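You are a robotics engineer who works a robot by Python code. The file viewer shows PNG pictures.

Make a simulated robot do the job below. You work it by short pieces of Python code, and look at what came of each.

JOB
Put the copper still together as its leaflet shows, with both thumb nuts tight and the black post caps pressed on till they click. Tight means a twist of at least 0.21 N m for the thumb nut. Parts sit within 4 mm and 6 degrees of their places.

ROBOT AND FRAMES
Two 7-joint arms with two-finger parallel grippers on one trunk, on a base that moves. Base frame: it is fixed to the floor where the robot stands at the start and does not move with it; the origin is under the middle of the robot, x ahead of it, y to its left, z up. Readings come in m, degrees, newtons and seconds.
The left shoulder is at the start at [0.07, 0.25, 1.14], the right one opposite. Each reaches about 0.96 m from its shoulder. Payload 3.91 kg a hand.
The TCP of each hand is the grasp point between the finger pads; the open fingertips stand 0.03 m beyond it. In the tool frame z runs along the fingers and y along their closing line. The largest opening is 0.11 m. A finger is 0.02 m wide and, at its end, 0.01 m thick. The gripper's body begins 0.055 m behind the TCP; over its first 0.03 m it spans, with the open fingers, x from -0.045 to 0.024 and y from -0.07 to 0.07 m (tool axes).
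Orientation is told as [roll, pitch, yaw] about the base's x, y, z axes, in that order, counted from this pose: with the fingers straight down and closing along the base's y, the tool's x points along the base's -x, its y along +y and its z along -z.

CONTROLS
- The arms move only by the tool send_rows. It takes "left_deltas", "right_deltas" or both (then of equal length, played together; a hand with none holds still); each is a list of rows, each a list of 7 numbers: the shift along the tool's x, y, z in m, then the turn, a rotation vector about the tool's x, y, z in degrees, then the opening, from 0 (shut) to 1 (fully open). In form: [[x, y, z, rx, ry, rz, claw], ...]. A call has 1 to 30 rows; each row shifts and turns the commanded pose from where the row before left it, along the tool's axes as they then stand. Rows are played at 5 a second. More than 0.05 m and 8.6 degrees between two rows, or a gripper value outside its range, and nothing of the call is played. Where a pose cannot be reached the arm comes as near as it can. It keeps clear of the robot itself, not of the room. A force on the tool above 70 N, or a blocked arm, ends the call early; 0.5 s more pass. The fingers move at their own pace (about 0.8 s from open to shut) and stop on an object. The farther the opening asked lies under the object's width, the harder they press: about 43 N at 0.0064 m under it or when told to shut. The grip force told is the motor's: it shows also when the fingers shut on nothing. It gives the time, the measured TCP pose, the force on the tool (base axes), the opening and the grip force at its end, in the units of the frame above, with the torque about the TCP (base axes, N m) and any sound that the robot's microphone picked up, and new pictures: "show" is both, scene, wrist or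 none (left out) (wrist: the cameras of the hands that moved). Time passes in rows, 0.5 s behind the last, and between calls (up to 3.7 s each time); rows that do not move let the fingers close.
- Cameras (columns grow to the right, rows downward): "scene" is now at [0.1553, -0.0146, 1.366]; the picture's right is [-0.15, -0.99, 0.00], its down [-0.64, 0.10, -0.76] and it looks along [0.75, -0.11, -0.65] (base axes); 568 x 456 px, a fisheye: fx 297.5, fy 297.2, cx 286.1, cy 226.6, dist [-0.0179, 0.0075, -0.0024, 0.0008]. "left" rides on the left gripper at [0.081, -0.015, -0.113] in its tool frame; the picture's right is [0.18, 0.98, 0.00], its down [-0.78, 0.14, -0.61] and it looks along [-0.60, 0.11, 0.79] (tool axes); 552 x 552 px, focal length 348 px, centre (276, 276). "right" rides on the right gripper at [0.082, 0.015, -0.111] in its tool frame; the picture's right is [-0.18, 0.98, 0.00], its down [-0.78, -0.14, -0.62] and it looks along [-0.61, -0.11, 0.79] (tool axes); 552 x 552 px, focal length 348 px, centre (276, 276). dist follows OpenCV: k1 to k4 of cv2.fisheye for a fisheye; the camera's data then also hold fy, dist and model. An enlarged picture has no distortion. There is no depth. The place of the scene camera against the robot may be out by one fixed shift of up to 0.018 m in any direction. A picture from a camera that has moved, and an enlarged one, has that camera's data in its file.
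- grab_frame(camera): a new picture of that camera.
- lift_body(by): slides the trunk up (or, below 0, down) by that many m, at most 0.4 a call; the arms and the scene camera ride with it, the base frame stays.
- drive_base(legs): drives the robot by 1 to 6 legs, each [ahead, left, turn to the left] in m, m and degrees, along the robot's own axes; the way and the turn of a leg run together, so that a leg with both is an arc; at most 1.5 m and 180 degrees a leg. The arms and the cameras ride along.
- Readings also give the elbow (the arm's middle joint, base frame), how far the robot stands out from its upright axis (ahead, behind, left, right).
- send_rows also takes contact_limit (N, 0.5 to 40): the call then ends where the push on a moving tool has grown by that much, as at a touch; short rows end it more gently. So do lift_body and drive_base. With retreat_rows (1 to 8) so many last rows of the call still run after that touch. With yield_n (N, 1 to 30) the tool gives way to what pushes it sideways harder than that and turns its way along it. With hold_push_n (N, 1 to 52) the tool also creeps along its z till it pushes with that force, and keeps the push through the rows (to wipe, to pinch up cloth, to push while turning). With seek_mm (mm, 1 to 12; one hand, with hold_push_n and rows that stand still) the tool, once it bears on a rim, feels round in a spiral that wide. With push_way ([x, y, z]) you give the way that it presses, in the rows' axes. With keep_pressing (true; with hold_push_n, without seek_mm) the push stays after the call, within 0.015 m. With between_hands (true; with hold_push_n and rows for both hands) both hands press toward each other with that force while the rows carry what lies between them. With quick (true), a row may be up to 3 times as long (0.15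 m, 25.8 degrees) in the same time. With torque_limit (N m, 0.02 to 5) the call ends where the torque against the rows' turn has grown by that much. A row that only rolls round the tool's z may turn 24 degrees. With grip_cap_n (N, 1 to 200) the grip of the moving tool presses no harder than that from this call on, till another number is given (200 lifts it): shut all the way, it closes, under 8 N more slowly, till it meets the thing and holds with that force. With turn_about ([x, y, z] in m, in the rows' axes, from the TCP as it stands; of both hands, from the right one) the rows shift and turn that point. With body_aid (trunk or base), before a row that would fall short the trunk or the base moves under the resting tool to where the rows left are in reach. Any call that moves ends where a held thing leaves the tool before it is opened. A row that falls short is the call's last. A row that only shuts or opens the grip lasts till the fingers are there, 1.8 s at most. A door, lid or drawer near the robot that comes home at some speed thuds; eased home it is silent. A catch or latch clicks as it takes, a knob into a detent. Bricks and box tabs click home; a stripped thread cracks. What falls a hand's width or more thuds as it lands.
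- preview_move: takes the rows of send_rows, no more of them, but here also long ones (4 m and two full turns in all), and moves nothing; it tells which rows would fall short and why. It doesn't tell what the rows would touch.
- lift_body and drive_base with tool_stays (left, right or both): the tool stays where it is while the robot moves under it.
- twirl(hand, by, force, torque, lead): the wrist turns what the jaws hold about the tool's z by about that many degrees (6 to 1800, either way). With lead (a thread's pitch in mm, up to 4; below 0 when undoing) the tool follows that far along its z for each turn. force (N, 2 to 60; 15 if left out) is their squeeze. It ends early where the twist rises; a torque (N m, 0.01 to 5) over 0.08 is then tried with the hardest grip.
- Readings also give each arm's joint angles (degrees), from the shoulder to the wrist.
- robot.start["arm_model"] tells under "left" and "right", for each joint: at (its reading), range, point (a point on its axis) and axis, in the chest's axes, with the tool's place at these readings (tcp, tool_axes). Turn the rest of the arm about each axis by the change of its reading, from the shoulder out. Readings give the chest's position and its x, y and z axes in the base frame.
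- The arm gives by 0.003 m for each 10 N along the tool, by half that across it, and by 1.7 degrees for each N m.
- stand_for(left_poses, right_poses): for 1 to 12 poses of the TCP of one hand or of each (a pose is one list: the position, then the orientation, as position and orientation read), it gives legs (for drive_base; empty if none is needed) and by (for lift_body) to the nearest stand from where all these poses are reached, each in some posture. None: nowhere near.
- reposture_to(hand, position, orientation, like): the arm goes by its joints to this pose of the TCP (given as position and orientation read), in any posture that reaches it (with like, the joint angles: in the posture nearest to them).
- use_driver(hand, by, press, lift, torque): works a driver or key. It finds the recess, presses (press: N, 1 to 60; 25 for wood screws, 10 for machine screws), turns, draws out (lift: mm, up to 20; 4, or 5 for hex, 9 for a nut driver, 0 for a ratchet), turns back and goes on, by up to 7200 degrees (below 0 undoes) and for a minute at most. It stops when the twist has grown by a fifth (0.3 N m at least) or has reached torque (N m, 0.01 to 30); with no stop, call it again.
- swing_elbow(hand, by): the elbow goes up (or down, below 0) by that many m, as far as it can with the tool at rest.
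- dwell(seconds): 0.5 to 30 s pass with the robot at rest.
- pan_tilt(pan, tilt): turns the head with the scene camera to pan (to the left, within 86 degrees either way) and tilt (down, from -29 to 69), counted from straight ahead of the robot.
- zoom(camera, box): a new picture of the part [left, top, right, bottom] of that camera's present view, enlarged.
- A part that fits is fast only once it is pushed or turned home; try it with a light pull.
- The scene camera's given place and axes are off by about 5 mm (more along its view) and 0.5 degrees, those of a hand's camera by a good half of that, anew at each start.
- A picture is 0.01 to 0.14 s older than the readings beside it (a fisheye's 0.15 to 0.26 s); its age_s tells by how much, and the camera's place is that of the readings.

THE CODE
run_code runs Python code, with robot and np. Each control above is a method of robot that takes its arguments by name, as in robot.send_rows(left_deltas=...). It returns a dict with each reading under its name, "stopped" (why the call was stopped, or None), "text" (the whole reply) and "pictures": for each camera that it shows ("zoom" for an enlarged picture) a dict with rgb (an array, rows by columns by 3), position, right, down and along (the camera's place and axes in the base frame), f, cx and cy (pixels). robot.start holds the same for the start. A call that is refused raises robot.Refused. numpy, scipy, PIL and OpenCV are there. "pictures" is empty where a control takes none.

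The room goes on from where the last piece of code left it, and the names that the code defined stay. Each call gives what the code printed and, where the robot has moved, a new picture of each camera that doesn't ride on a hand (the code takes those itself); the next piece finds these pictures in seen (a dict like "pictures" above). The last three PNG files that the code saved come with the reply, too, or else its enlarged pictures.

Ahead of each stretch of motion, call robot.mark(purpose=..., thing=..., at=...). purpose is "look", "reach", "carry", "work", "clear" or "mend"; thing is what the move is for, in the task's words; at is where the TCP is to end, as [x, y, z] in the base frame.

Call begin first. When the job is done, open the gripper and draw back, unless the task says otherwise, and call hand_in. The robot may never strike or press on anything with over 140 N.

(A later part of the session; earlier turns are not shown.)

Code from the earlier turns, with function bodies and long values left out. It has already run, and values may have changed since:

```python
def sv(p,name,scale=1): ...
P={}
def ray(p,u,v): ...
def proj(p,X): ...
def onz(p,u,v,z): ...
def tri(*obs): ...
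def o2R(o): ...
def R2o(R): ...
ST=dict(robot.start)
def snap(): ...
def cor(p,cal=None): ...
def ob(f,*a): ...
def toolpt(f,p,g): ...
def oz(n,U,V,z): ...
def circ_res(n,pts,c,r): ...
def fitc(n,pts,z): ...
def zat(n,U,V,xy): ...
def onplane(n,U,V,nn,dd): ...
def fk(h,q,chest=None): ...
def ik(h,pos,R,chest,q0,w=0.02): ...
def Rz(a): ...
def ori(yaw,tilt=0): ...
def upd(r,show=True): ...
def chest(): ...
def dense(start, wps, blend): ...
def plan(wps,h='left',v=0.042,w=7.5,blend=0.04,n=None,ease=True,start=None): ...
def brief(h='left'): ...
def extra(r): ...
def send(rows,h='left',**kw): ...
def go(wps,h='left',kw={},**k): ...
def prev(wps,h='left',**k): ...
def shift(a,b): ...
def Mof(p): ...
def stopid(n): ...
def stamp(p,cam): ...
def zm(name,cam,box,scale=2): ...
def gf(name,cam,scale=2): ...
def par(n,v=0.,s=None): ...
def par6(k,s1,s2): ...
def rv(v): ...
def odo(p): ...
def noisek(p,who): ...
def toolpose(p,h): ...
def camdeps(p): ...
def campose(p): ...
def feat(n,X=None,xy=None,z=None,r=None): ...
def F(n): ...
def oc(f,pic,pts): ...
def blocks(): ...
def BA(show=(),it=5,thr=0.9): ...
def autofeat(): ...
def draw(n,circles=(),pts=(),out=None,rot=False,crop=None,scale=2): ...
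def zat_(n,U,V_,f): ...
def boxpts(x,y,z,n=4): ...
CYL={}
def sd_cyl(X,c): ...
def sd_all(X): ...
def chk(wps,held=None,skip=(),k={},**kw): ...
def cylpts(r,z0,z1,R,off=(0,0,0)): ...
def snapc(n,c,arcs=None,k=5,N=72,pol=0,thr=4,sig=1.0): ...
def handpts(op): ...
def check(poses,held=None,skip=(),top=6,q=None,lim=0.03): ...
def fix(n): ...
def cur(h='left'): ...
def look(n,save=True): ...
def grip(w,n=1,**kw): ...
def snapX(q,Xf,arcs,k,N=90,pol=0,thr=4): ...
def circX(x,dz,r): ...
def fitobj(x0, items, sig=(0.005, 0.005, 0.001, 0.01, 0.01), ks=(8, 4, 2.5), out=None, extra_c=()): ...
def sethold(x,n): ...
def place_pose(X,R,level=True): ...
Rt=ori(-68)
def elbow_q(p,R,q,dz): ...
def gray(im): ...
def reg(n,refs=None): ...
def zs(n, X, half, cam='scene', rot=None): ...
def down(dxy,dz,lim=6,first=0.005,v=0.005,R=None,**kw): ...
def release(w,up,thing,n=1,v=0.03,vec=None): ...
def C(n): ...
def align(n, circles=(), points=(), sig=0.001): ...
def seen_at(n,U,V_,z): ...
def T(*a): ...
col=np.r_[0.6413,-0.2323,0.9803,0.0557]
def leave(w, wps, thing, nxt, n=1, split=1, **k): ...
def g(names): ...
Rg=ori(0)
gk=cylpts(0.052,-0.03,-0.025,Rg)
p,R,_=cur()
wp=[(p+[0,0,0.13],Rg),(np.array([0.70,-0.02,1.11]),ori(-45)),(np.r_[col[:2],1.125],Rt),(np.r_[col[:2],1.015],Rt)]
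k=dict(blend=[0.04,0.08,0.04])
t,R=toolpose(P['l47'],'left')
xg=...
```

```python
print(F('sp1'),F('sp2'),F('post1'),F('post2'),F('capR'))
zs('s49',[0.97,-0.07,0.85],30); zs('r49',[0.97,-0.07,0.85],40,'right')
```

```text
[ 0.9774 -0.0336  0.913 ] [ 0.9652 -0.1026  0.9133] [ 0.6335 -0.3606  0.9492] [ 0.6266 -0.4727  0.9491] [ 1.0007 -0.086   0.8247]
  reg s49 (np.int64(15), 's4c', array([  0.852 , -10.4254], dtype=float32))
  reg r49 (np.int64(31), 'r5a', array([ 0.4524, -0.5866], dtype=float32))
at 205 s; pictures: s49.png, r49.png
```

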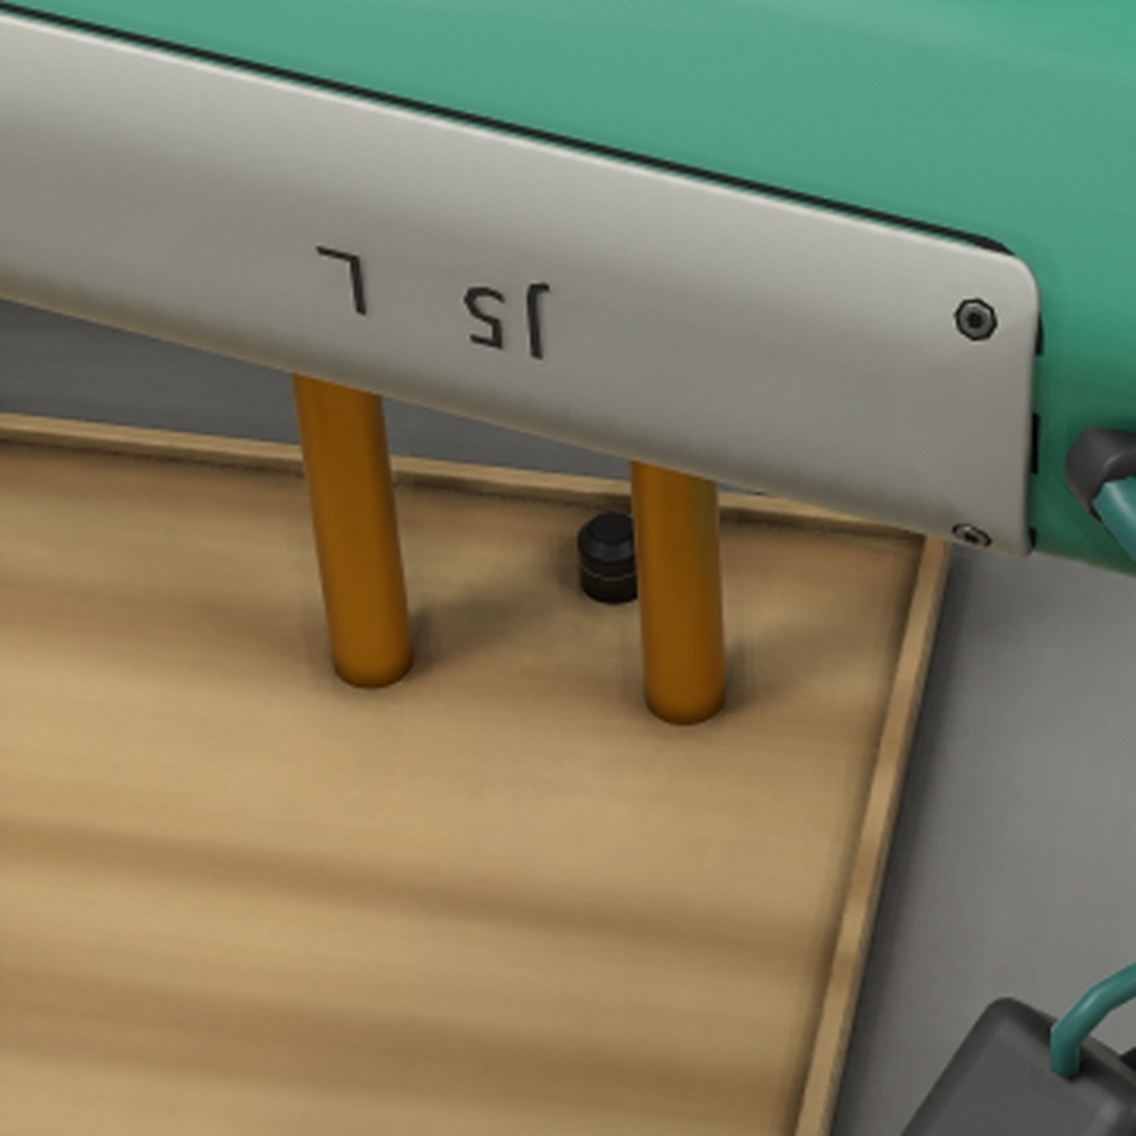

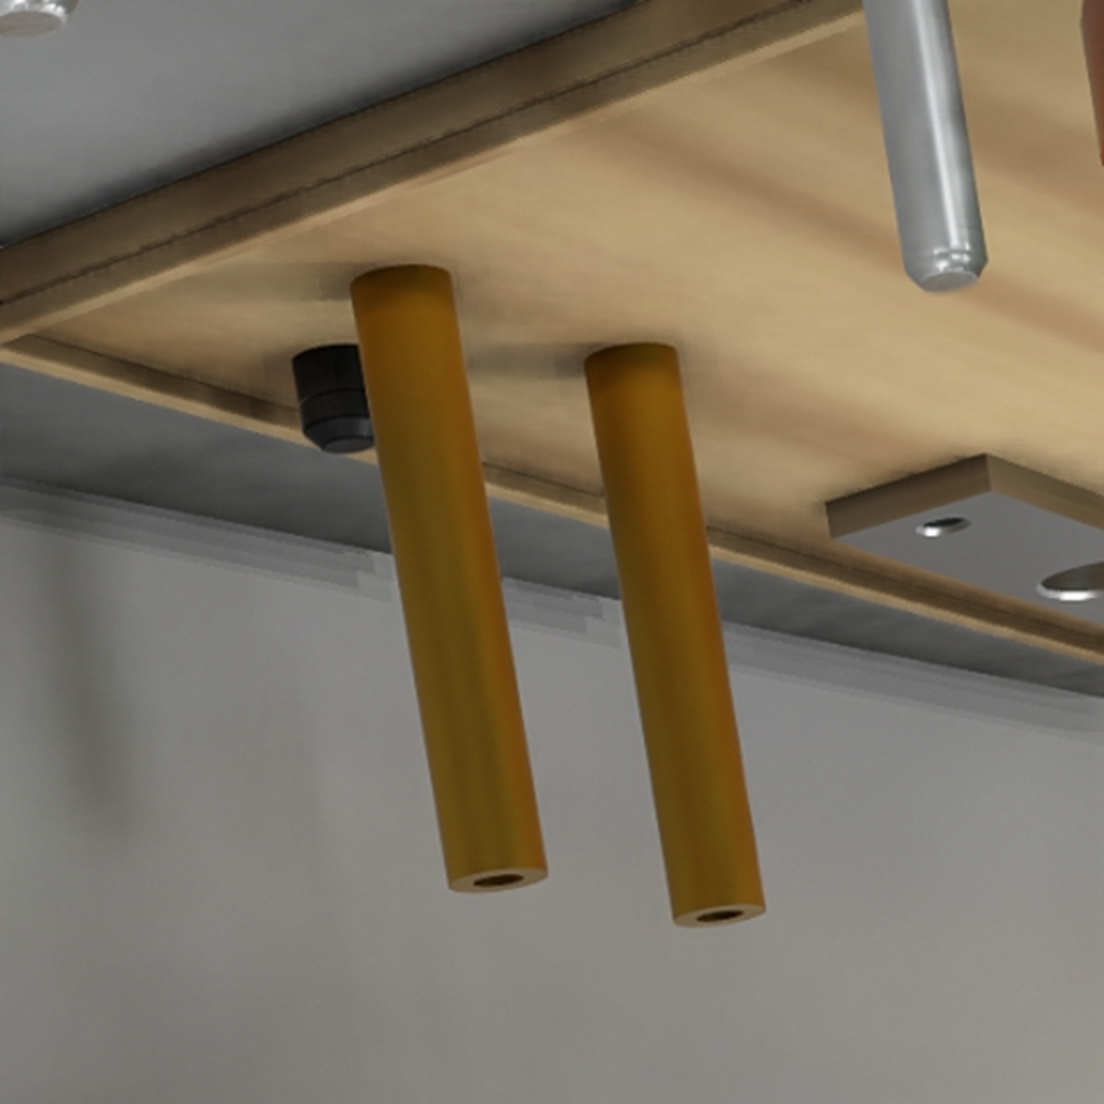

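```python
q_=C('r49')
for nm,X,w_ in [('sp2 od',F('sp2'),np.hypot(100,12)),('bore',F('sp2'),np.hypot(52,6)),('post',F('post1'),np.hypot(82,9)),('cap',F('capR'),84)]:
    d=(X-q_['position'])@q_['along']; print(nm,w_/2*d/q_['f'])
def posecheck(p,R,op=0.016,q0=None,skip=(),held=None):
    q,e=ik('left',np.array(p),R,chest(),q0 if q0 is not None else ST['left_joint angles'],w=0.05)
    check([(np.array(p),R,op)],held=held,skip=skip,q=q,top=4,lim=0.04)
    return q
q0=[68,60,-95,110,-97,70,-140]
print('pick')
for yaw in(-40,-20,0):
  for t in(45,60):
    print(yaw,t,end=''); posecheck(F('sp2')+[0,0,-0.025]-0.012*ori(yaw,t)[:,2],ori(yaw,t),0.035,q0,skip=('sp2',))
print('place')
for yaw in(0,15,30):
  for t in(45,60,70):
    print(yaw,t,end=''); posecheck(np.r_[F('post1')[:2],0.914]-0.012*ori(yaw,t)[:,2],ori(yaw,t),0.03,skip=('post1',))
```

```text
sp2 od 0.017961194693058184
bore 0.009334818573037926
post 0.007765924763709176
cap 0.015472281355614148
pick
-40 45  clear: [(('body', 'sp1'), 18, 0), (('finger', 'sp1'), 19, 0)] ik err 0.0 q [  60.   56.  -84.   93. -139.   34. -136.] elb [0.68 0.3  1.15]
-40 60  clear: [(('body', 'sp1'), 16, 0), (('finger', 'sp1'), 19, 0)] ik err 0.0 q [  38.   54.  -59.   94. -162.   26. -130.] elb [0.64 0.31 1.08]
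-20 45  clear: [(('finger', 'sp1'), 27, 0), (('body', 'sp1'), 35, 0)] ik err 0.0 q [  60.   52.  -83.   95. -154.   51. -109.] elb [0.69 0.27 1.14]
-20 60  clear: [(('forearm', 'coilS'), 7, 0), (('forearm', 'pipe11'), 27, 0), (('finger', 'sp1'), 27, 0), (('forearm', 'coil'), 28, 0)] ik err 25.2 q [  13.   21.   -6.   96. -162.   48. -170.] elb [0.51 0.18 0.9 ]
0 45  clear: [(('finger', 'sp1'), 30, 0)] ik err 0.0 q [  63.   46.  -88.   94. -157.   68.  -89.] elb [0.71 0.23 1.14]
0 60  clear: [(('finger', 'sp1'), 31, 0)] ik err 0.0 q [  95.   31. -145.   95. -162.   65.  -42.] elb [0.76 0.12 1.28]
place
0 45  clear: [(('forearm', 'rod1'), -4, 0), (('finger', 'flask'), 4, 0), (('forearm', 'rod1c'), 16, 0), (('body', 'boiler'), 20, 0)] ik err 0.0 q [  64.    4.  -97.  102. -156.  111.  -62.] elb [ 0.69 -0.05  1.09]
0 60  clear: [(('finger', 'flask'), 2, 0), (('finger', 'rod2'), 23, 0), (('body', 'boiler'), 29, 0), (('forearm', 'rod1'), 34, 0)] ik err 0.0 q [  75.   -4. -116.   99. -152.  113.  -46.] elb [ 0.69 -0.1   1.15]
0 70  clear: [(('finger', 'flask'), 2, 0), (('finger', 'rod2'), 23, 0), (('body', 'boiler'), 35, 0)] ik err 0.0 q [  83.  -13. -129.   97. -144.  113.  -34.] elb [ 0.66 -0.16  1.2 ]
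15 45  clear: [(('finger', 'flask'), 4, 0), (('finger', 'rod2'), 25, 0), (('forearm', 'rod1'), 31, 0), (('body', 'boiler'), 37, 0)] ik err 0.0 q [  72.   -2. -104.   95. -139.  113.  -43.] elb [ 0.69 -0.09  1.14]
15 60  clear: [(('finger', 'flask'), -1, 0), (('finger', 'rod2'), 25, 0), (('body', 'flask'), 32, 0)] ik err 0.0 q [  82.  -11. -121.   91. -131.  113.  -31.] elb [ 0.67 -0.15  1.2 ]
15 70  clear: [(('finger', 'flask'), -3, 0), (('finger', 'rod2'), 25, 0), (('body', 'flask'), 28, 0)] ik err 0.0 q [  86.  -20. -132.   87. -124.  113.  -25.] elb [ 0.63 -0.2   1.22]
30 45  clear: [(('finger', 'flask'), 4, 0), (('finger', 'rod2'), 21, 0), (('body', 'post2'), 27, 0), (('body', 'flask'), 34, 0)] ik err 0.0 q [  77.   -6. -108.   87. -124.  113.  -29.] elb [ 0.68 -0.12  1.17]
30 60  clear: [(('finger', 'flask'), -1, 0), (('finger', 'rod2'), 21, 0), (('body', 'flask'), 21, 0), (('body', 'post2'), 27, 0)] ik err 0.0 q [  84.  -17. -124.   81. -115.  113.  -23.] elb [ 0.64 -0.18  1.22]
30 70  clear: [(('finger', 'flask'), -3, 0), (('body', 'flask'), 17, 0), (('finger', 'rod2'), 21, 0), (('body', 'post2'), 27, 0)] ik err 10.9 q [  86.  -21. -131.   80. -112.  113.  -21.] elb [ 0.62 -0.2   1.23]
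at 205 s; pictures: none, as the robot has not moved
```

```python
for nm in('sp1','sp2'): CYL[nm]=[*F(nm)[:2],0.009,0.8097,0.914]
for nm in('post1','post2'): CYL[nm]=[*F(nm)[:2],0.004,0.81,0.95]
for nm in('rod1','rod2'): CYL[nm]=[*F(nm)[:2],0.004,0.81,1.046]; CYL[nm+'c']=[*F(nm)[:2],0.0085,1.012,1.022]
def seq(wps,start,q,skip=(),held=None,**k):
    rows,poses=plan(wps,start=start,**k); check(poses,held,skip,q=q,top=6,lim=0.035)
    qq=np.array(q,float); Q=[]
    for p_,R_,o_ in poses: qq,e=ik('left',p_,R_,chest(),qq,w=0.05); Q.append(qq)
    Q=np.array(Q); print('     n',len(rows),'min',Q.min(0).round(0),'max',Q.max(0).round(0)); return rows,poses,qq
t=40
for y0 in(-10,-25):
  Rp=ori(y0,t); pp=F('sp1')+[0,0,-0.02]-0.012*Rp[:,2]
  qp=posecheck(pp,Rp,0.035,q0,skip=('sp1',))
  for nm,yaws in(('post1',(15,30,-190,-205)),('post2',(-20,-60,-170))):
   for y1 in yaws:
    R1=ori(y1,t); e=np.r_[F(nm)[:2],0.919]-0.012*R1[:,2]
    print(y0,nm,y1)
    seq([(pp+[0,0,0.04],Rp),(np.array([0.80,-0.25,1.05]),ori((y0+y1)/2,t)),(e+[0,0,0.13],R1),(e,R1)],(pp,Rp,0.018),qp,skip=('sp1',nm))
```

```text
clear: [(('finger', 'sp2'), 26, 0)] ik err 0.0 q [  63.   57.  -86.   96. -147.   55. -106.] elb [0.69 0.3  1.16]
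-10 post1 15
  clear: [(('finger', 'flask'), 10, 17), (('finger', 'rod2'), 12, 12), (('cam', 'rod2'), 19, 8), (('finger', 'sp2'), 21, 1), (('finger', 'rod2c'), 24, 13), (('body', 'boiler'), 33, 17)] ik err 0.0 q [  78.   -1. -108.   96. -129.  106.  -39.] elb [ 0.7  -0.1   1.18]
     n 18 min [  65.   -1. -108.   96. -146.   57. -107.] max [  87.   58.  -82.  110. -121.  113.  -39.]
-10 post1 30
  clear: [(('finger', 'flask'), 10, 17), (('cam', 'rod2'), 14, 8), (('finger', 'rod2'), 15, 12), (('finger', 'rod2c'), 19, 13), (('finger', 'sp2'), 21, 1), (('body', 'post2'), 28, 17)] ik err 0.0 q [  82.   -5. -111.   89. -116.  106.  -27.] elb [ 0.69 -0.12  1.2 ]
     n 18 min [  65.   -5. -111.   89. -146.   57. -107.] max [  91.   58.  -81.  109. -109.  113.  -27.]
-10 post1 -190
  clear: [(('body', 'shelf'), 7, 9), (('finger', 'flask'), 12, 28), (('finger', 'rod2'), 16, 22), (('finger', 'rod2c'), 18, 22), (('finger', 'sp2'), 20, 2), (('body', 'boiler'), 21, 28)] ik err 96.7 q [ 100.    3. -145.   81. -162.  -52. -155.] elb [ 0.72 -0.07  1.32]
     n 29 min [  65.    1. -145.   81. -162.  -63. -170.] max [ 120.   60.  -85.  112.  -90.   57. -107.]
-10 post1 -205
  clear: [(('body', 'shelf'), 2, 10), (('wrist', 'shelf'), 10, 18), (('finger', 'flask'), 10, 30), (('finger', 'rod2'), 14, 24), (('finger', 'rod2c'), 18, 25), (('finger', 'sp2'), 19, 2)] ik err 122.9 q [ 100.    1. -145.   78. -162.  -57. -163.] elb [ 0.72 -0.08  1.32]
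     n 31 min [  65.   -1. -145.   78. -162.  -70. -170.] max [ 119.   60.  -85.  112.  -91.   57. -107.]
-10 post2 -20
  clear: [(('finger', 'flask'), 10, 19), (('forearm', 'rod1'), 14, 19), (('finger', 'sp2'), 21, 1), (('cam', 'rod1'), 25, 6), (('upper', 'rod1'), 26, 19), (('cam', 'rod2'), 30, 10)] ik err 0.0 q [  67.   -3.  -95.   89. -153.   93.  -80.] elb [ 0.67 -0.1   1.11]
     n 20 min [  65.   -3.  -95.   89. -153.   57. -107.] max [  75.   58.  -83.  114. -143.  103.  -80.]
-10 post2 -60
  clear: [(('forearm', 'rod1'), 10, 18), (('finger', 'flask'), 12, 18), (('forearm', 'rod2'), 15, 18), (('cam', 'rod1'), 19, 7), (('finger', 'sp2'), 20, 1), (('body', 'post1'), 24, 18)] ik err 0.0 q [  67.    9.  -95.   98. -149.   65. -114.] elb [ 0.71 -0.02  1.11]
     n 19 min [  65.    9.  -95.   97. -149.   57. -116.] max [  77.   58.  -84.  116. -138.   77. -107.]
-10 post2 -170
  clear: [(('finger', 'flask'), 11, 26), (('body', 'shelf'), 15, 8), (('finger', 'sp2'), 21, 2), (('wrist', 'shelf'), 31, 1), (('ring', 'shelf'), 32, 2)] ik err 51.6 q [  98.   -9. -145.   66. -162.  -53. -133.] elb [ 0.68 -0.14  1.3 ]
     n 27 min [  65.  -10. -145.   66. -162.  -61. -170.] max [ 121.   59.  -85.  110.  -90.   57. -107.]
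  clear: [(('finger', 'sp2'), 28, 0)] ik err 0.0 q [  63.   60.  -86.   95. -139.   43. -124.] elb [0.68 0.32 1.17]
-25 post1 15
  clear: [(('finger', 'flask'), 10, 17), (('finger', 'rod2'), 12, 12), (('finger', 'sp2'), 22, 1), (('cam', 'rod2'), 22, 9), (('finger', 'rod2c'), 24, 13), (('cam', 'rod1'), 28, 6)] ik err 0.0 q [  78.   -1. -108.   96. -129.  106.  -39.] elb [ 0.7  -0.09  1.18]
     n 18 min [  64.   -1. -108.   96. -145.   45. -125.] max [  87.   61.  -81.  112. -121.  113.  -39.]
-25 post1 30
  clear: [(('finger', 'flask'), 10, 17), (('finger', 'rod2'), 14, 12), (('cam', 'rod2'), 19, 8), (('finger', 'rod2c'), 20, 13), (('finger', 'sp2'), 22, 1), (('body', 'post2'), 28, 17)] ik err 0.0 q [  82.   -5. -111.   89. -117.  106.  -27.] elb [ 0.69 -0.12  1.2 ]
     n 18 min [  64.   -5. -111.   89. -145.   45. -125.] max [  91.   61.  -81.  111. -109.  113.  -27.]
-25 post1 -190
  clear: [(('body', 'shelf'), 1, 9), (('finger', 'flask'), 12, 26), (('finger', 'rod2'), 16, 20), (('wrist', 'shelf'), 17, 14), (('finger', 'rod2c'), 18, 20), (('ring', 'shelf'), 21, 6)] ik err 96.7 q [ 100.    3. -145.   81. -162.  -52. -155.] elb [ 0.72 -0.07  1.32]
     n 27 min [  64.    1. -145.   81. -162.  -64. -170.] max [ 119.   62.  -85.  112.  -90.   45. -119.]
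-25 post1 -205
  clear: [(('body', 'shelf'), -3, 10), (('wrist', 'shelf'), 1, 15), (('finger', 'flask'), 10, 28), (('finger', 'rod2'), 14, 22), (('forearm', 'shelf'), 15, 15), (('ring', 'shelf'), 16, 8)] ik err 122.9 q [ 100.    1. -145.   78. -162.  -57. -163.] elb [ 0.72 -0.08  1.32]
     n 29 min [  64.   -1. -145.   78. -162.  -71. -170.] max [ 119.   62.  -85.  111.  -92.   45. -121.]
-25 post2 -20
  clear: [(('finger', 'flask'), 10, 19), (('forearm', 'rod1'), 11, 19), (('cam', 'rod1'), 20, 7), (('finger', 'sp2'), 22, 1), (('upper', 'rod1'), 24, 19), (('wrist', 'shelf'), 28, 1)] ik err 0.0 q [  66.   -3.  -95.   89. -153.   94.  -81.] elb [ 0.67 -0.1   1.1 ]
     n 20 min [  64.   -3.  -95.   89. -153.   45. -125.] max [  75.   61.  -82.  115. -137.  103.  -81.]
-25 post2 -60
  clear: [(('forearm', 'rod1'), 8, 18), (('finger', 'flask'), 12, 18), (('forearm', 'rod2'), 15, 18), (('finger', 'sp2'), 21, 1), (('cam', 'rod1'), 22, 8), (('body', 'post1'), 24, 18)] ik err 0.0 q [  67.    9.  -94.   98. -150.   66. -115.] elb [ 0.71 -0.02  1.11]
     n 19 min [  64.    9.  -94.   96. -150.   45. -126.] max [  77.   61.  -84.  116. -136.   75. -115.]
-25 post2 -170
  clear: [(('body', 'shelf'), 5, 7), (('finger', 'flask'), 11, 24), (('finger', 'sp2'), 22, 1), (('wrist', 'shelf'), 22, 1), (('ring', 'shelf'), 24, 2)] ik err 51.6 q [  98.   -9. -145.   66. -162.  -53. -133.] elb [ 0.68 -0.14  1.3 ]
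     n 25 min [  64.  -10. -145.   66. -162.  -62. -170.] max [ 120.   62.  -85.  110.  -90.   45. -109.]
at 205 s; pictures: none, as the robot has not moved
```

```python
TS=38
def gpose(X,yaw,t=TS,d=0.014):
    R=ori(yaw,t); return np.array(X)-d*R[:,2],R
p,R,_=cur(); q=ST['left_joint angles']
pg,Rp=gpose(F('sp2')+[0,0,-0.014],-15)
pre=pg-0.045*Rp[:,2]
wA=[(np.r_[p[:2],1.075],Rt,0.05),(np.array([0.72,-0.20,1.085]),ori(-55,8),0.05),(pg-0.11*Rp[:,2],Rp,0.045),(pre,Rp,0.045)]
_,_,q=seq(wA+[(pg,Rp,0.04)],(p,R,0.05),q,skip=('sp2',('finger','boiler')),blend=0.03)
tube=cylpts(0.009,-0.09,0.014,Rp,off=0.014*Rp[:,2])
e1,R1=gpose(np.r_[F('post1')[:2],0.925],18)
wB=[(pg+[0,0,0.035],Rp),(np.array([0.85,-0.17,1.05]),ori(-8,TS)),(np.array([0.76,-0.36,1.17]),ori(10,TS)),(e1+[0,0,0.20],R1),(e1+[0,0,0.125],R1),(e1,R1)]
_,_,q=seq(wB,(pg,Rp,0.018),q,skip=('sp2','post1',('held','board')),held=tube,blend=0.03)
pg2,Rp2=gpose(F('sp1')+[0,0,-0.014],-15)
wC=[(e1-0.05*R1[:,2],R1,0.03),(np.array([0.585,-0.36,1.13]),ori(10,TS),0.04),(np.array([0.72,-0.17,1.12]),ori(-5,TS),0.045),(pg2-0.11*Rp[:,2],Rp,0.045),(pg2,Rp,0.04)]
_,_,q=seq(wC,(e1,R1,0.03),q,skip=('sp2','sp1','post1'),blend=0.03)
for y2 in(0,10,20):
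  e2,R2=gpose(np.r_[F('post2')[:2],0.925],y2)
  wD=[(pg2+[0,0,0.035],Rp),(np.array([0.85,-0.13,1.05]),ori(-8,TS)),(np.array([0.75,-0.38,1.17]),ori(y2,TS)),(e2+[0,0,0.17],R2),(e2+[0,0,0.125],R2),(e2,R2)]
  seq(wD,(pg2,Rp,0.018),q,skip=('sp2','sp1','post2',('held','board')),held=tube,blend=0.03)
```

```text
clear: [(('finger', 'sp1'), 23, 14), (('body', 'rod2'), 34, 0)] ik err 0.0 q [  65.   51.  -86.   95. -144.   58. -110.] elb [0.71 0.26 1.16]
     n 15 min [  65.   31.  -88.   95. -144.   58. -137.] max [  85.   58.  -82.  118.  -95.   94. -108.]
  clear: [(('finger', 'flask'), 13, 19), (('held', 'flask'), 23, 17), (('finger', 'rod2c'), 25, 16), (('body', 'shelf'), 26, 2), (('ring', 'shelf'), 28, 1), (('wrist', 'shelf'), 29, 0)] ik err 0.0 q [  83.   -3. -110.   95. -121.  102.  -35.] elb [ 0.7  -0.1   1.21]
     n 20 min [  67.   -3. -110.   95. -142.   60. -111.] max [  98.   51.  -78.  113. -107.  113.  -35.]
  clear: [(('finger', 'flask'), 11, 0), (('finger', 'rod2'), 27, 0), (('finger', 'rod2c'), 31, 2)] ik err 0.0 q [  84.   57. -113.   96. -139.   45. -102.] elb [0.71 0.29 1.23]
     n 21 min [  84.   -4. -113.   96. -139.   45. -103.] max [ 100.   66.  -95.  131. -109.  113.  -34.]
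  clear: [(('finger', 'flask'), 11, 21), (('held', 'flask'), 23, 19), (('ring', 'shelf'), 24, 1), (('wrist', 'shelf'), 24, 0), (('body', 'shelf'), 26, 3), (('forearm', 'shelf'), 34, 0)] ik err 0.0 q [  83.  -13. -110.   81. -126.   92.  -54.] elb [ 0.66 -0.16  1.21]
     n 22 min [  83.  -13. -113.   81. -137.   46. -104.] max [ 101.   58.  -96.  117. -115.  101.  -54.]
  clear: [(('finger', 'flask'), 10, 21), (('held', 'flask'), 23, 19), (('ring', 'shelf'), 24, 1), (('wrist', 'shelf'), 24, 0), (('body', 'shelf'), 26, 3), (('forearm', 'shelf'), 34, 0)] ik err 0.0 q [  82.  -15. -110.   76. -123.   96.  -49.] elb [ 0.65 -0.18  1.21]
     n 22 min [  82.  -15. -113.   76. -137.   46. -104.] max [ 101.   58.  -96.  117. -113.  106.  -49.]
  clear: [(('finger', 'flask'), 9, 21), (('held', 'flask'), 23, 19), (('ring', 'shelf'), 24, 1), (('wrist', 'shelf'), 24, 0), (('body', 'shelf'), 26, 3), (('forearm', 'shelf'), 34, 0)] ik err 0.0 q [  81.  -18. -109.   70. -119.  100.  -44.] elb [ 0.64 -0.19  1.2 ]
     n 22 min [  81.  -18. -113.   70. -137.   47. -104.] max [ 100.   58.  -95.  117. -111.  110.  -44.]
at 205 s; pictures: none, as the robot has not moved
```

```python
release(0.05,0.03,'second red gasket')
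look('l50')
p,R,_=cur()
robot.mark(purpose='reach',thing='brass spacer tube',at=pg.tolist())
wA=[(np.r_[p[:2],1.08],Rt,0.05),(np.array([0.72,-0.20,1.085]),ori(-55,8),0.05),(pg-0.11*Rp[:,2],Rp,0.045),(pg-0.04*Rp[:,2],Rp,0.045)]
chk(wA,skip=('sp2',('finger','boiler')),k=dict(blend=0.03))
go(wA,blend=0.03)
look('l51'); draw('l51',pts=['sp1','sp2','capR']); zs('r51',F('sp2'),40,'right')
```

```text
>> left joints allow a turn about the tool's z of: [30.0, -310.0]
t 206.6 stop None | left [0.64, -0.233, 1.0325] [0.3, 0.1, -67.8] F [0.7, 0.1, -0.2] T [0.06, -0.03, -0.05] op 0.0501 gf 0.0 
   q [81.2, 30.9, -87.0, 118.1, -97.6, 92.4, -136.0] elb [0.7548, 0.1182, 1.2104] chest z 1.2647
  est [ 0.6422 -0.2341  1.0304] [  0.25   0.2  -67.88] reading-est mm [-2.2  1.1  2.1]
  clear: [(('finger', 'sp1'), 28, 12)] ik err 0.0 q [  67.   54.  -86.  102. -143.   62. -108.] elb [0.7  0.28 1.17]
   13 rows: every row is in reach
   >> left joints allow a turn about the tool's z of: [100.0, -320.0]
t 209.6 stop None | left [0.9335, -0.0944, 0.9392] [0.2, -38.0, -15.0] F [-0.4, 0.6, -0.3] T [-0.02, -0.01, -0.01] op 0.0451 gf 0.1 
   q [67.3, 54.0, -86.1, 102.5, -143.2, 62.8, -107.8] elb [0.7057, 0.2817, 1.1676] chest z 1.264
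   err mm [ 0.5 -0.4 -2.6] deg [ 0.15 -0.04  0.12] 13 rows
  est [ 0.9322 -0.0952  0.9395] [  0.21 -38.07 -15.21] reading-est mm [ 1.3  0.8 -0.3]
  reg r51 (np.int64(15), 'r5a', array([-0.3042, -0.4246], dtype=float32))
at 210 s; pictures: scene, l50.png, l51.png, r51.png
```

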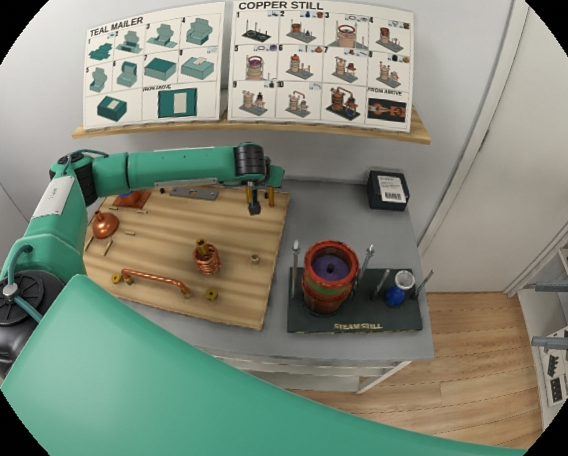

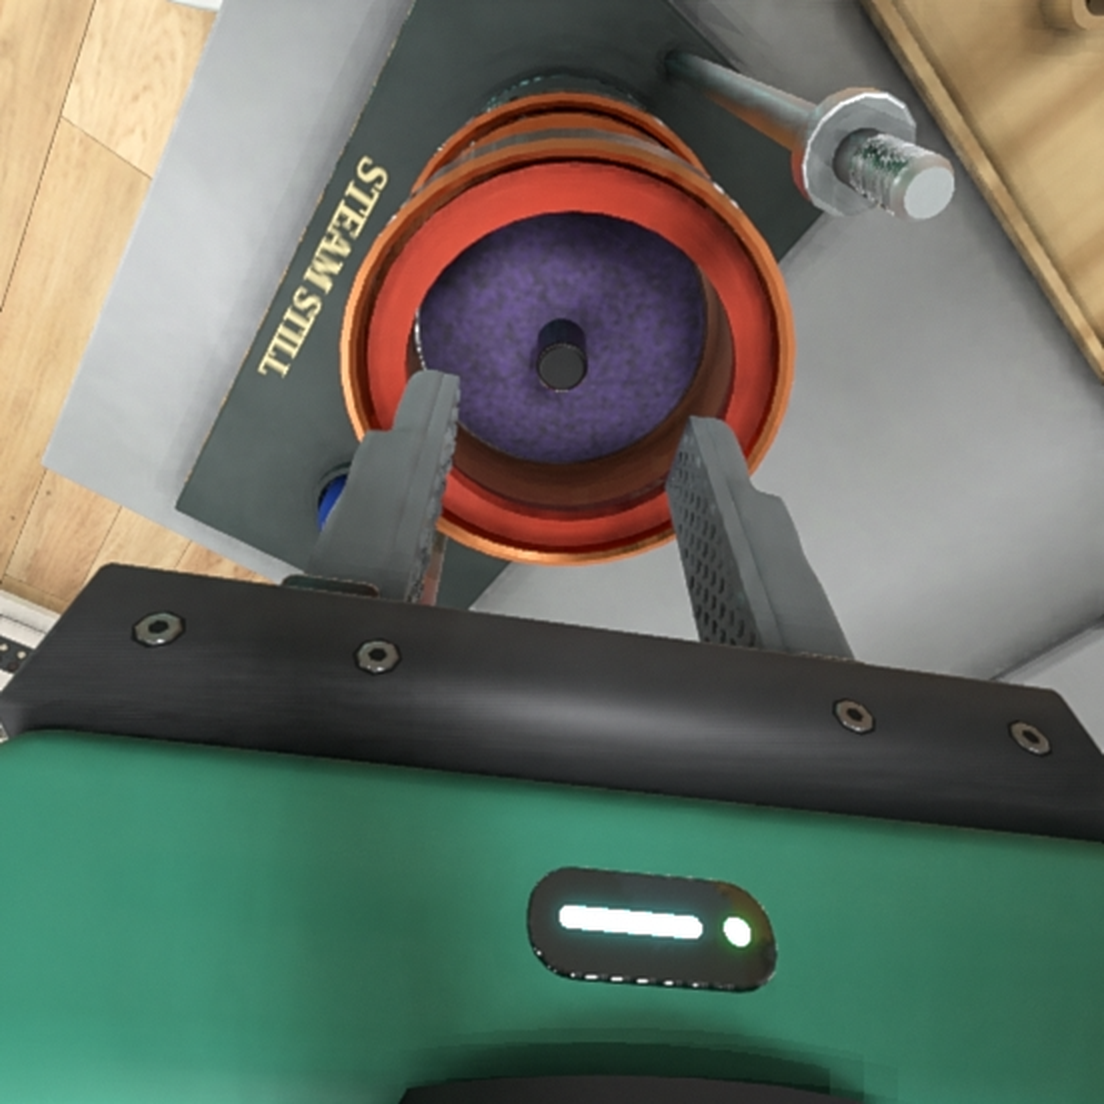

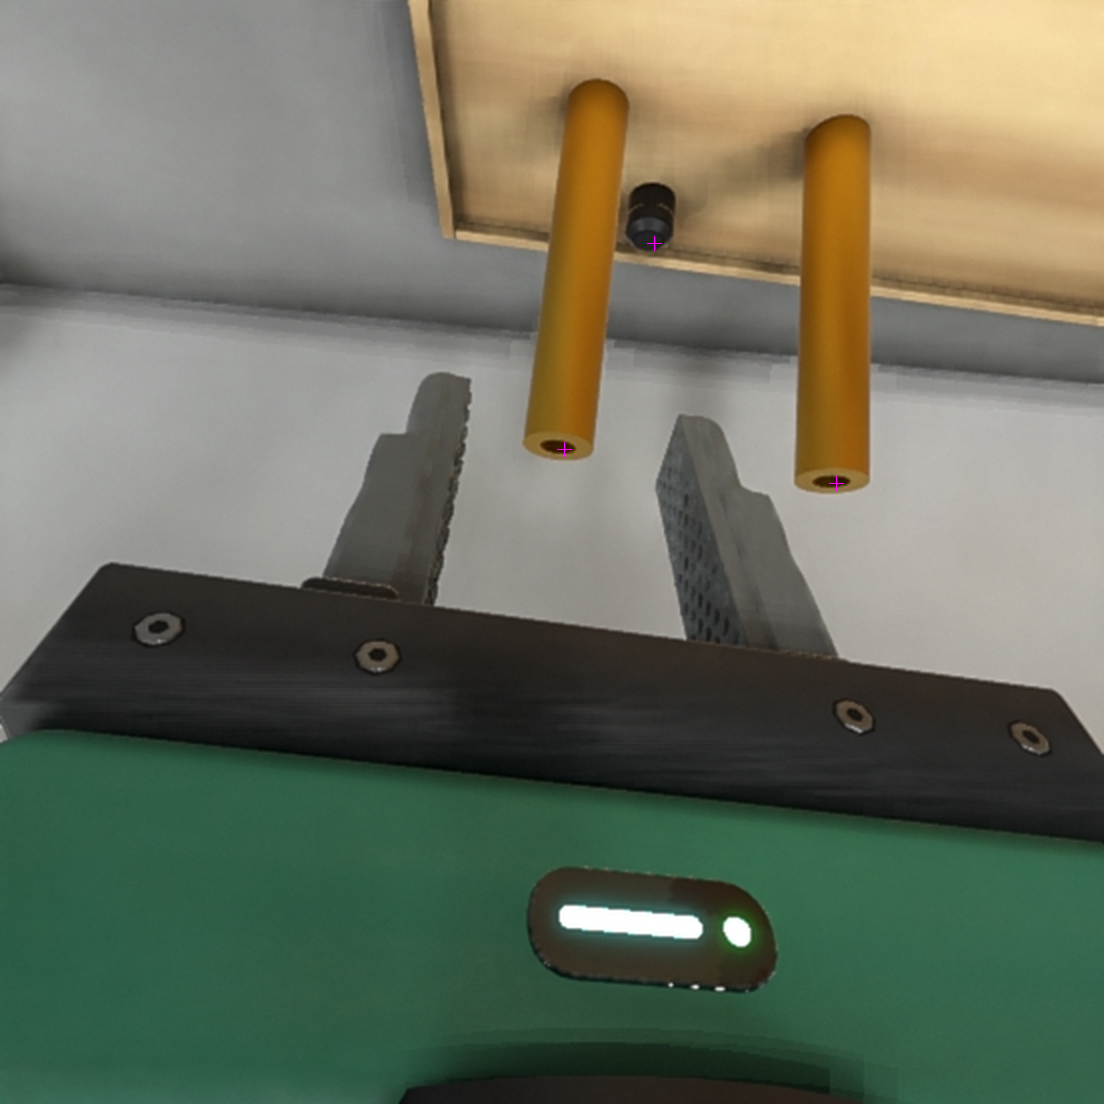

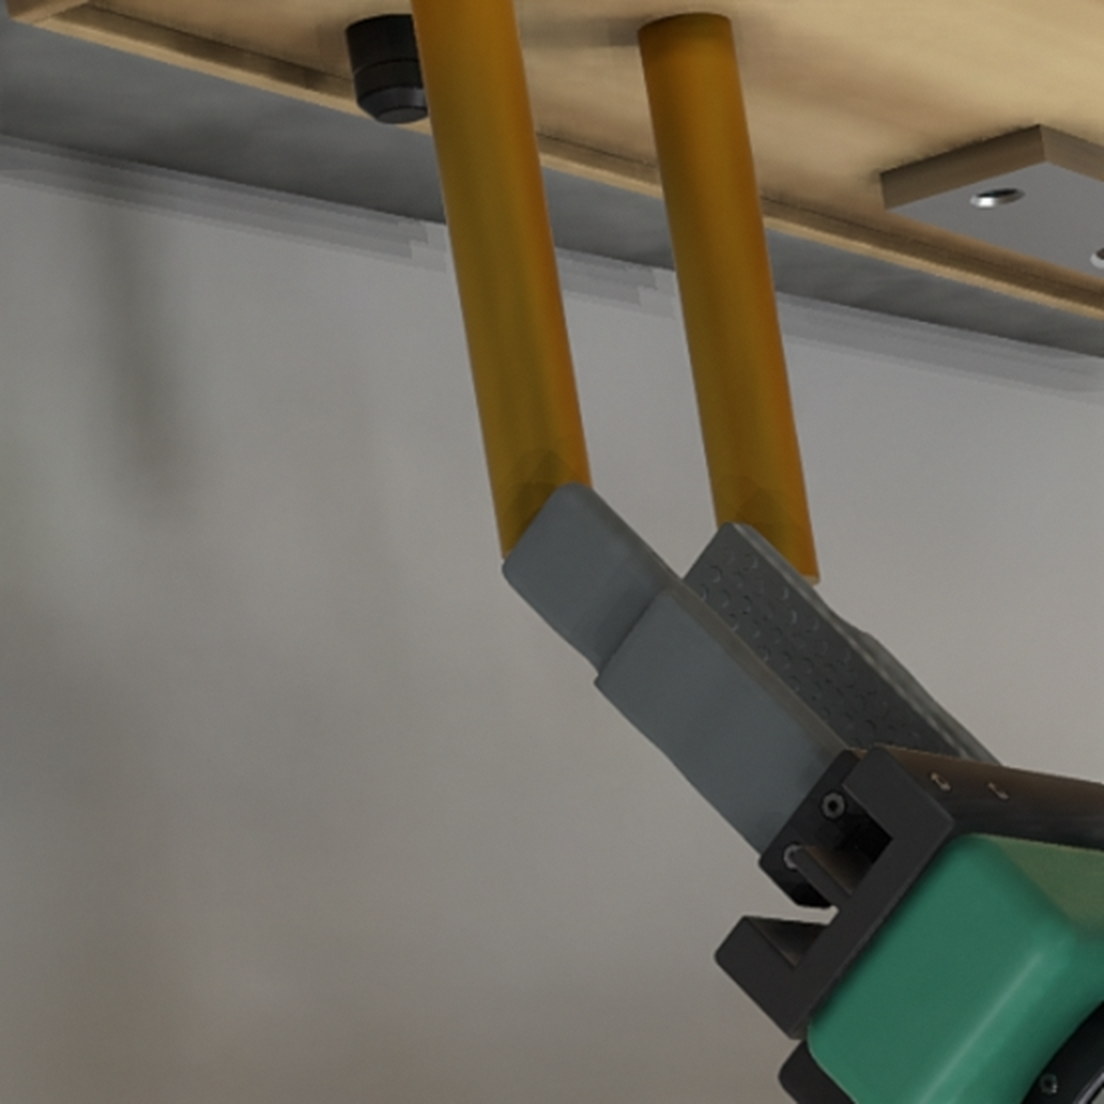

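```python
Xs2=T('l51',558,446,'r49',498,879); Xs1=T('l51',832,481,'r49',719,915); Xc=T('l51',650,240,'r49',348,443)
print(oz('l51',598,100,0.809))
pg,Rp=gpose(Xs2+[0,0,-0.014],-15); Rp=cur()[1]
go([(pg-0.015*Rp[:,2],Rp,0.04),(pg,Rp,0.03)],v=0.014,blend=0.005,kw=dict(contact_limit=5))
look('l52')
```

```text
tri [ 0.9634 -0.104   0.9132] [0.2 0.2]
  tri [ 0.9756 -0.0351  0.9132] [0.2 0.2]
  tri [ 1.0001 -0.0876  0.824 ] [0. 0.]
[ 0.9613 -0.1041  0.809 ]
   >> left joints allow a turn about the tool's z of: [100.0, -320.0]
t 211.8 stop None | left [0.9556, -0.0992, 0.9122] [0.3, -38.2, -15.2] F [0.6, -0.5, -0.6] T [-0.02, 0.01, 0.0] op 0.0294 gf 0.0 
   q [65.9, 51.3, -86.5, 96.1, -144.1, 58.9, -109.0] elb [0.7074, 0.2658, 1.156] chest z 1.264
   err mm [0.5 2.5 2. ] deg [ 0.03 -0.14  0.06] 5 rows
  est [ 0.9561 -0.0989  0.9117] [  0.33 -38.27 -15.26] reading-est mm [-0.5 -0.3  0.5]
at 212 s; pictures: scene, l52.png
```

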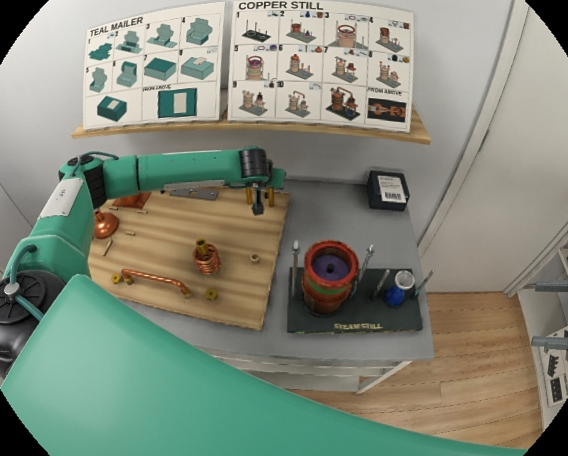

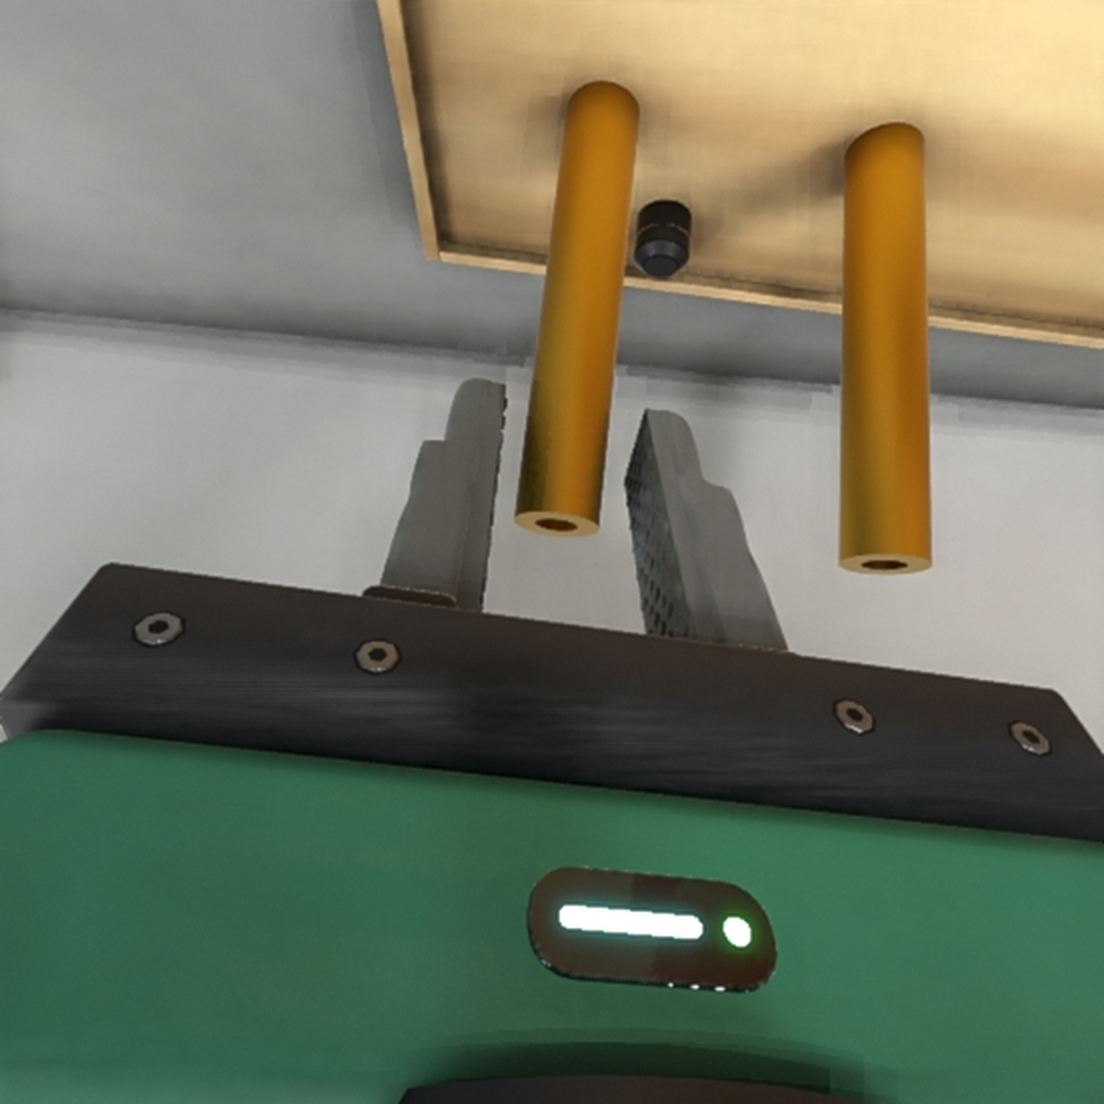

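```python
X_=T('l52',557,524,'r49',498,879); p,R,_=cur(); d=R.T@(X_-p); print(d*1e3)
send([[0,float(d[1]),0,0,0,0,0.025/0.11],[0,0,0,0,0,0,0]],grip_cap_n=35)
look('l53',False); zm('l53a','left',[200,20,400,290])
robot.mark(purpose='carry',thing='brass spacer tube',at=e1.tolist())
p,R,_=cur()
go([(p+[0,0,0.04],R)],v=0.008,ease=False,kw=dict(contact_limit=8))
look('l54')
```

```text
tri [ 0.965  -0.1024  0.9124] [0.5 0.5]
[-7.8244 -1.0209  5.3264]
   >> left joints allow a turn about the tool's z of: [100.0, -320.0]
t 212.8 stop None | left [0.9541, -0.0993, 0.9127] [-0.1, -38.2, -14.9] F [-0.9, -0.6, 1.0] T [-0.03, -0.04, 0.01] op 0.0173 gf 33.7 
   q [65.8, 51.4, -86.4, 96.2, -144.1, 58.7, -108.8] elb [0.7066, 0.2688, 1.1581] chest z 1.264
  est [ 0.955  -0.0998  0.912 ] [ -0.04 -38.19 -15.03] reading-est mm [-0.9  0.5  0.7]
   >> left joints allow a turn about the tool's z of: [90.0, -320.0]
t 214.8 stop None | left [0.9563, -0.0983, 0.9538] [-0.1, -38.1, -14.9] F [0.4, -0.2, -0.8] T [-0.03, 0.01, 0.0] op 0.0172 gf 33.5 
   q [68.8, 52.9, -85.1, 98.9, -140.6, 61.8, -111.0] elb [0.7079, 0.2732, 1.1707] chest z 1.264
   err mm [1.3 1.5 1.8] deg [-0.02  0.1   0.09] 5 rows
  est [ 0.957  -0.0984  0.9511] [ -0.07 -38.21 -15.03] reading-est mm [-0.7  0.1  2.7]
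at 215 s; pictures: scene, l53a.png, l54.png
```

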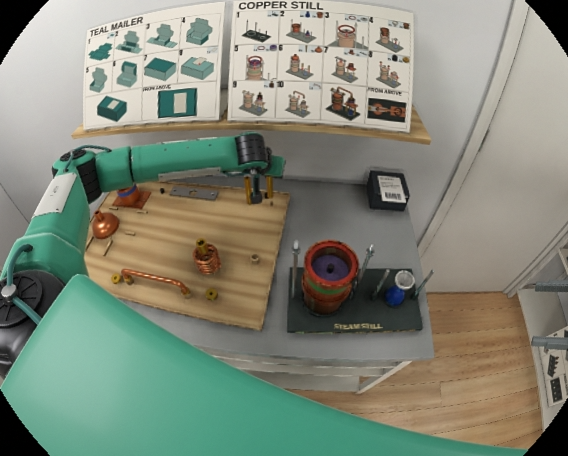

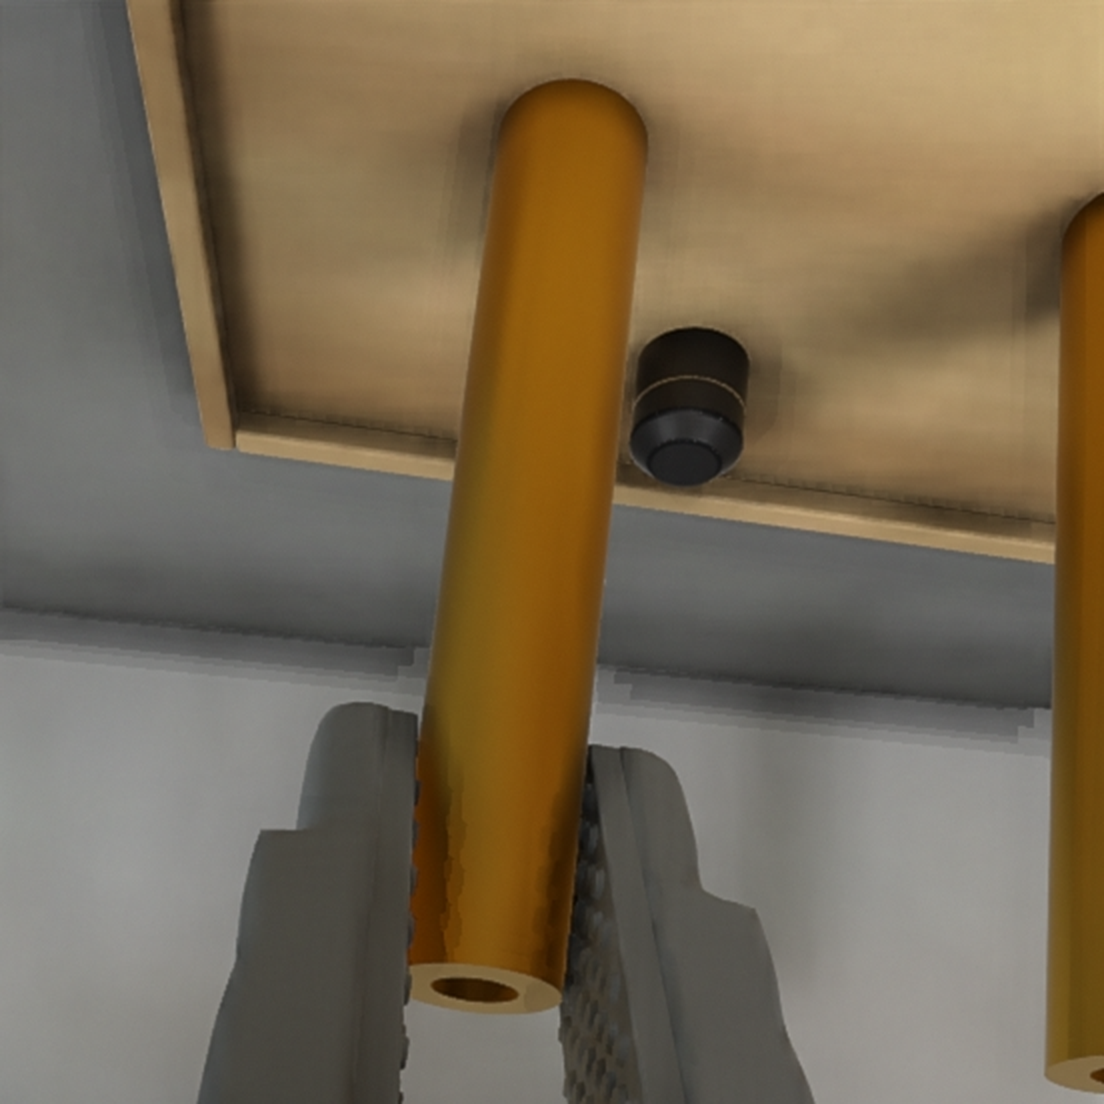

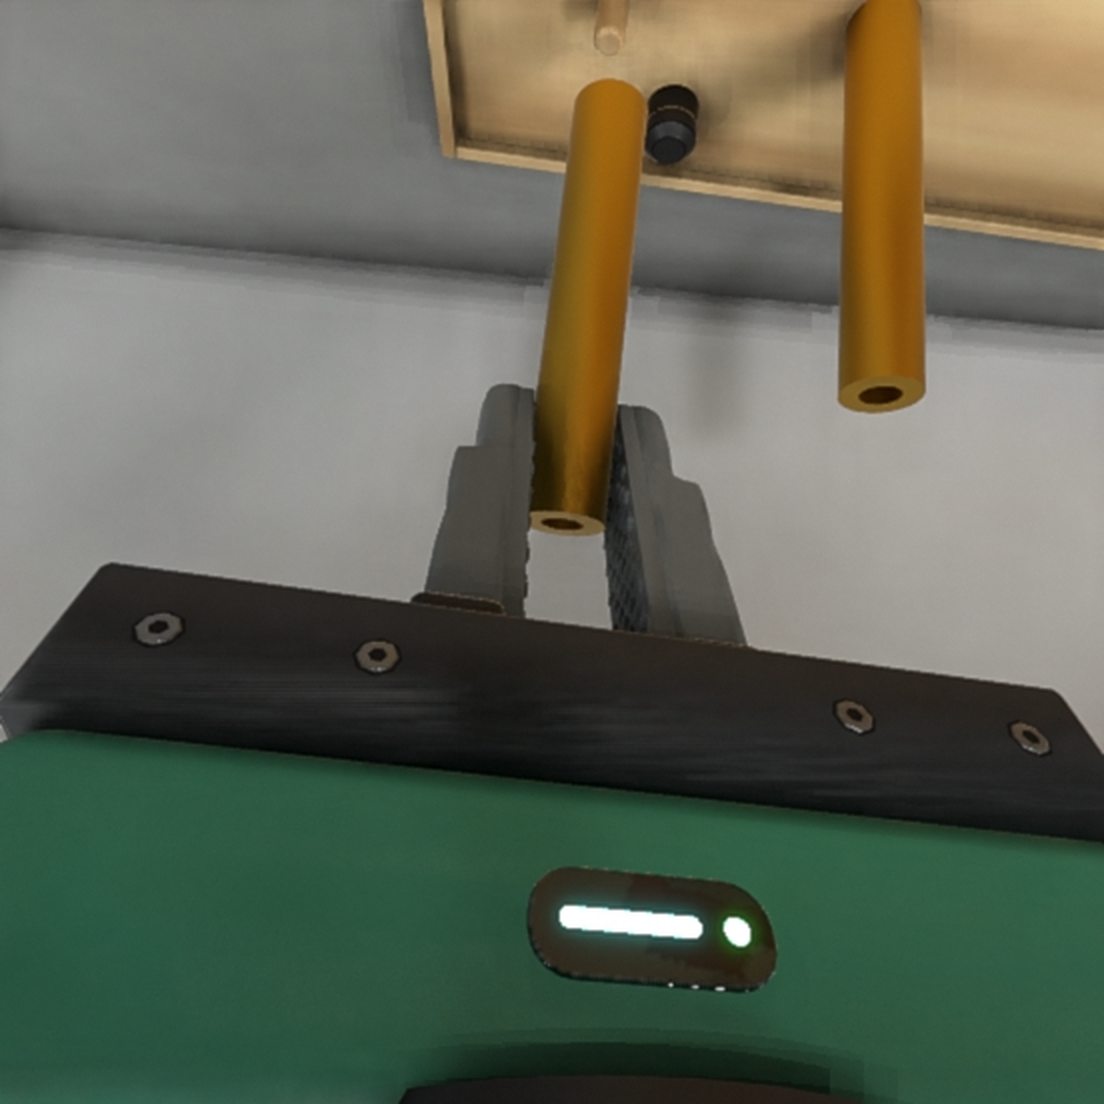

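```python
t_,R_=toolpose(P['l53'],'left')
hb=R_.T@(np.r_[0.9645,-0.1025,0.809]-t_); hb[1]=0; print(hb)
CYL.pop('sp2',None); CYL['peg2']=[0.9645,-0.1025,0.004,0.8097,0.837]
R1=ori(18,38.2); hov=F('post1')+[0,0,0.007]-R1@hb
p,R,_=cur()
tube=hb+cylpts(0.009,0,0.104,R)
wB=[(p+[-0.04,0.0,0.01],R),(np.array([0.83,-0.15,1.05]),ori(-8,38.2)),(np.array([0.74,-0.28,1.12]),ori(5,38.2)),(np.array([0.69,-0.375,1.115]),ori(15,38.2)),(hov+[0,0,0.035],R1),(hov,R1)]
chk(wB,held=tube,skip=('peg2',('held','post1')),k=dict(blend=0.025))
```

```text
[0.0559 0.     0.087 ]
  clear: [] ik err 0.0 q [  91.   -1.  -99.  101. -114.  112.  -39.] elb [ 0.71 -0.09  1.27]
   15 rows: every row is in reach
at 215 s; pictures: scene
```

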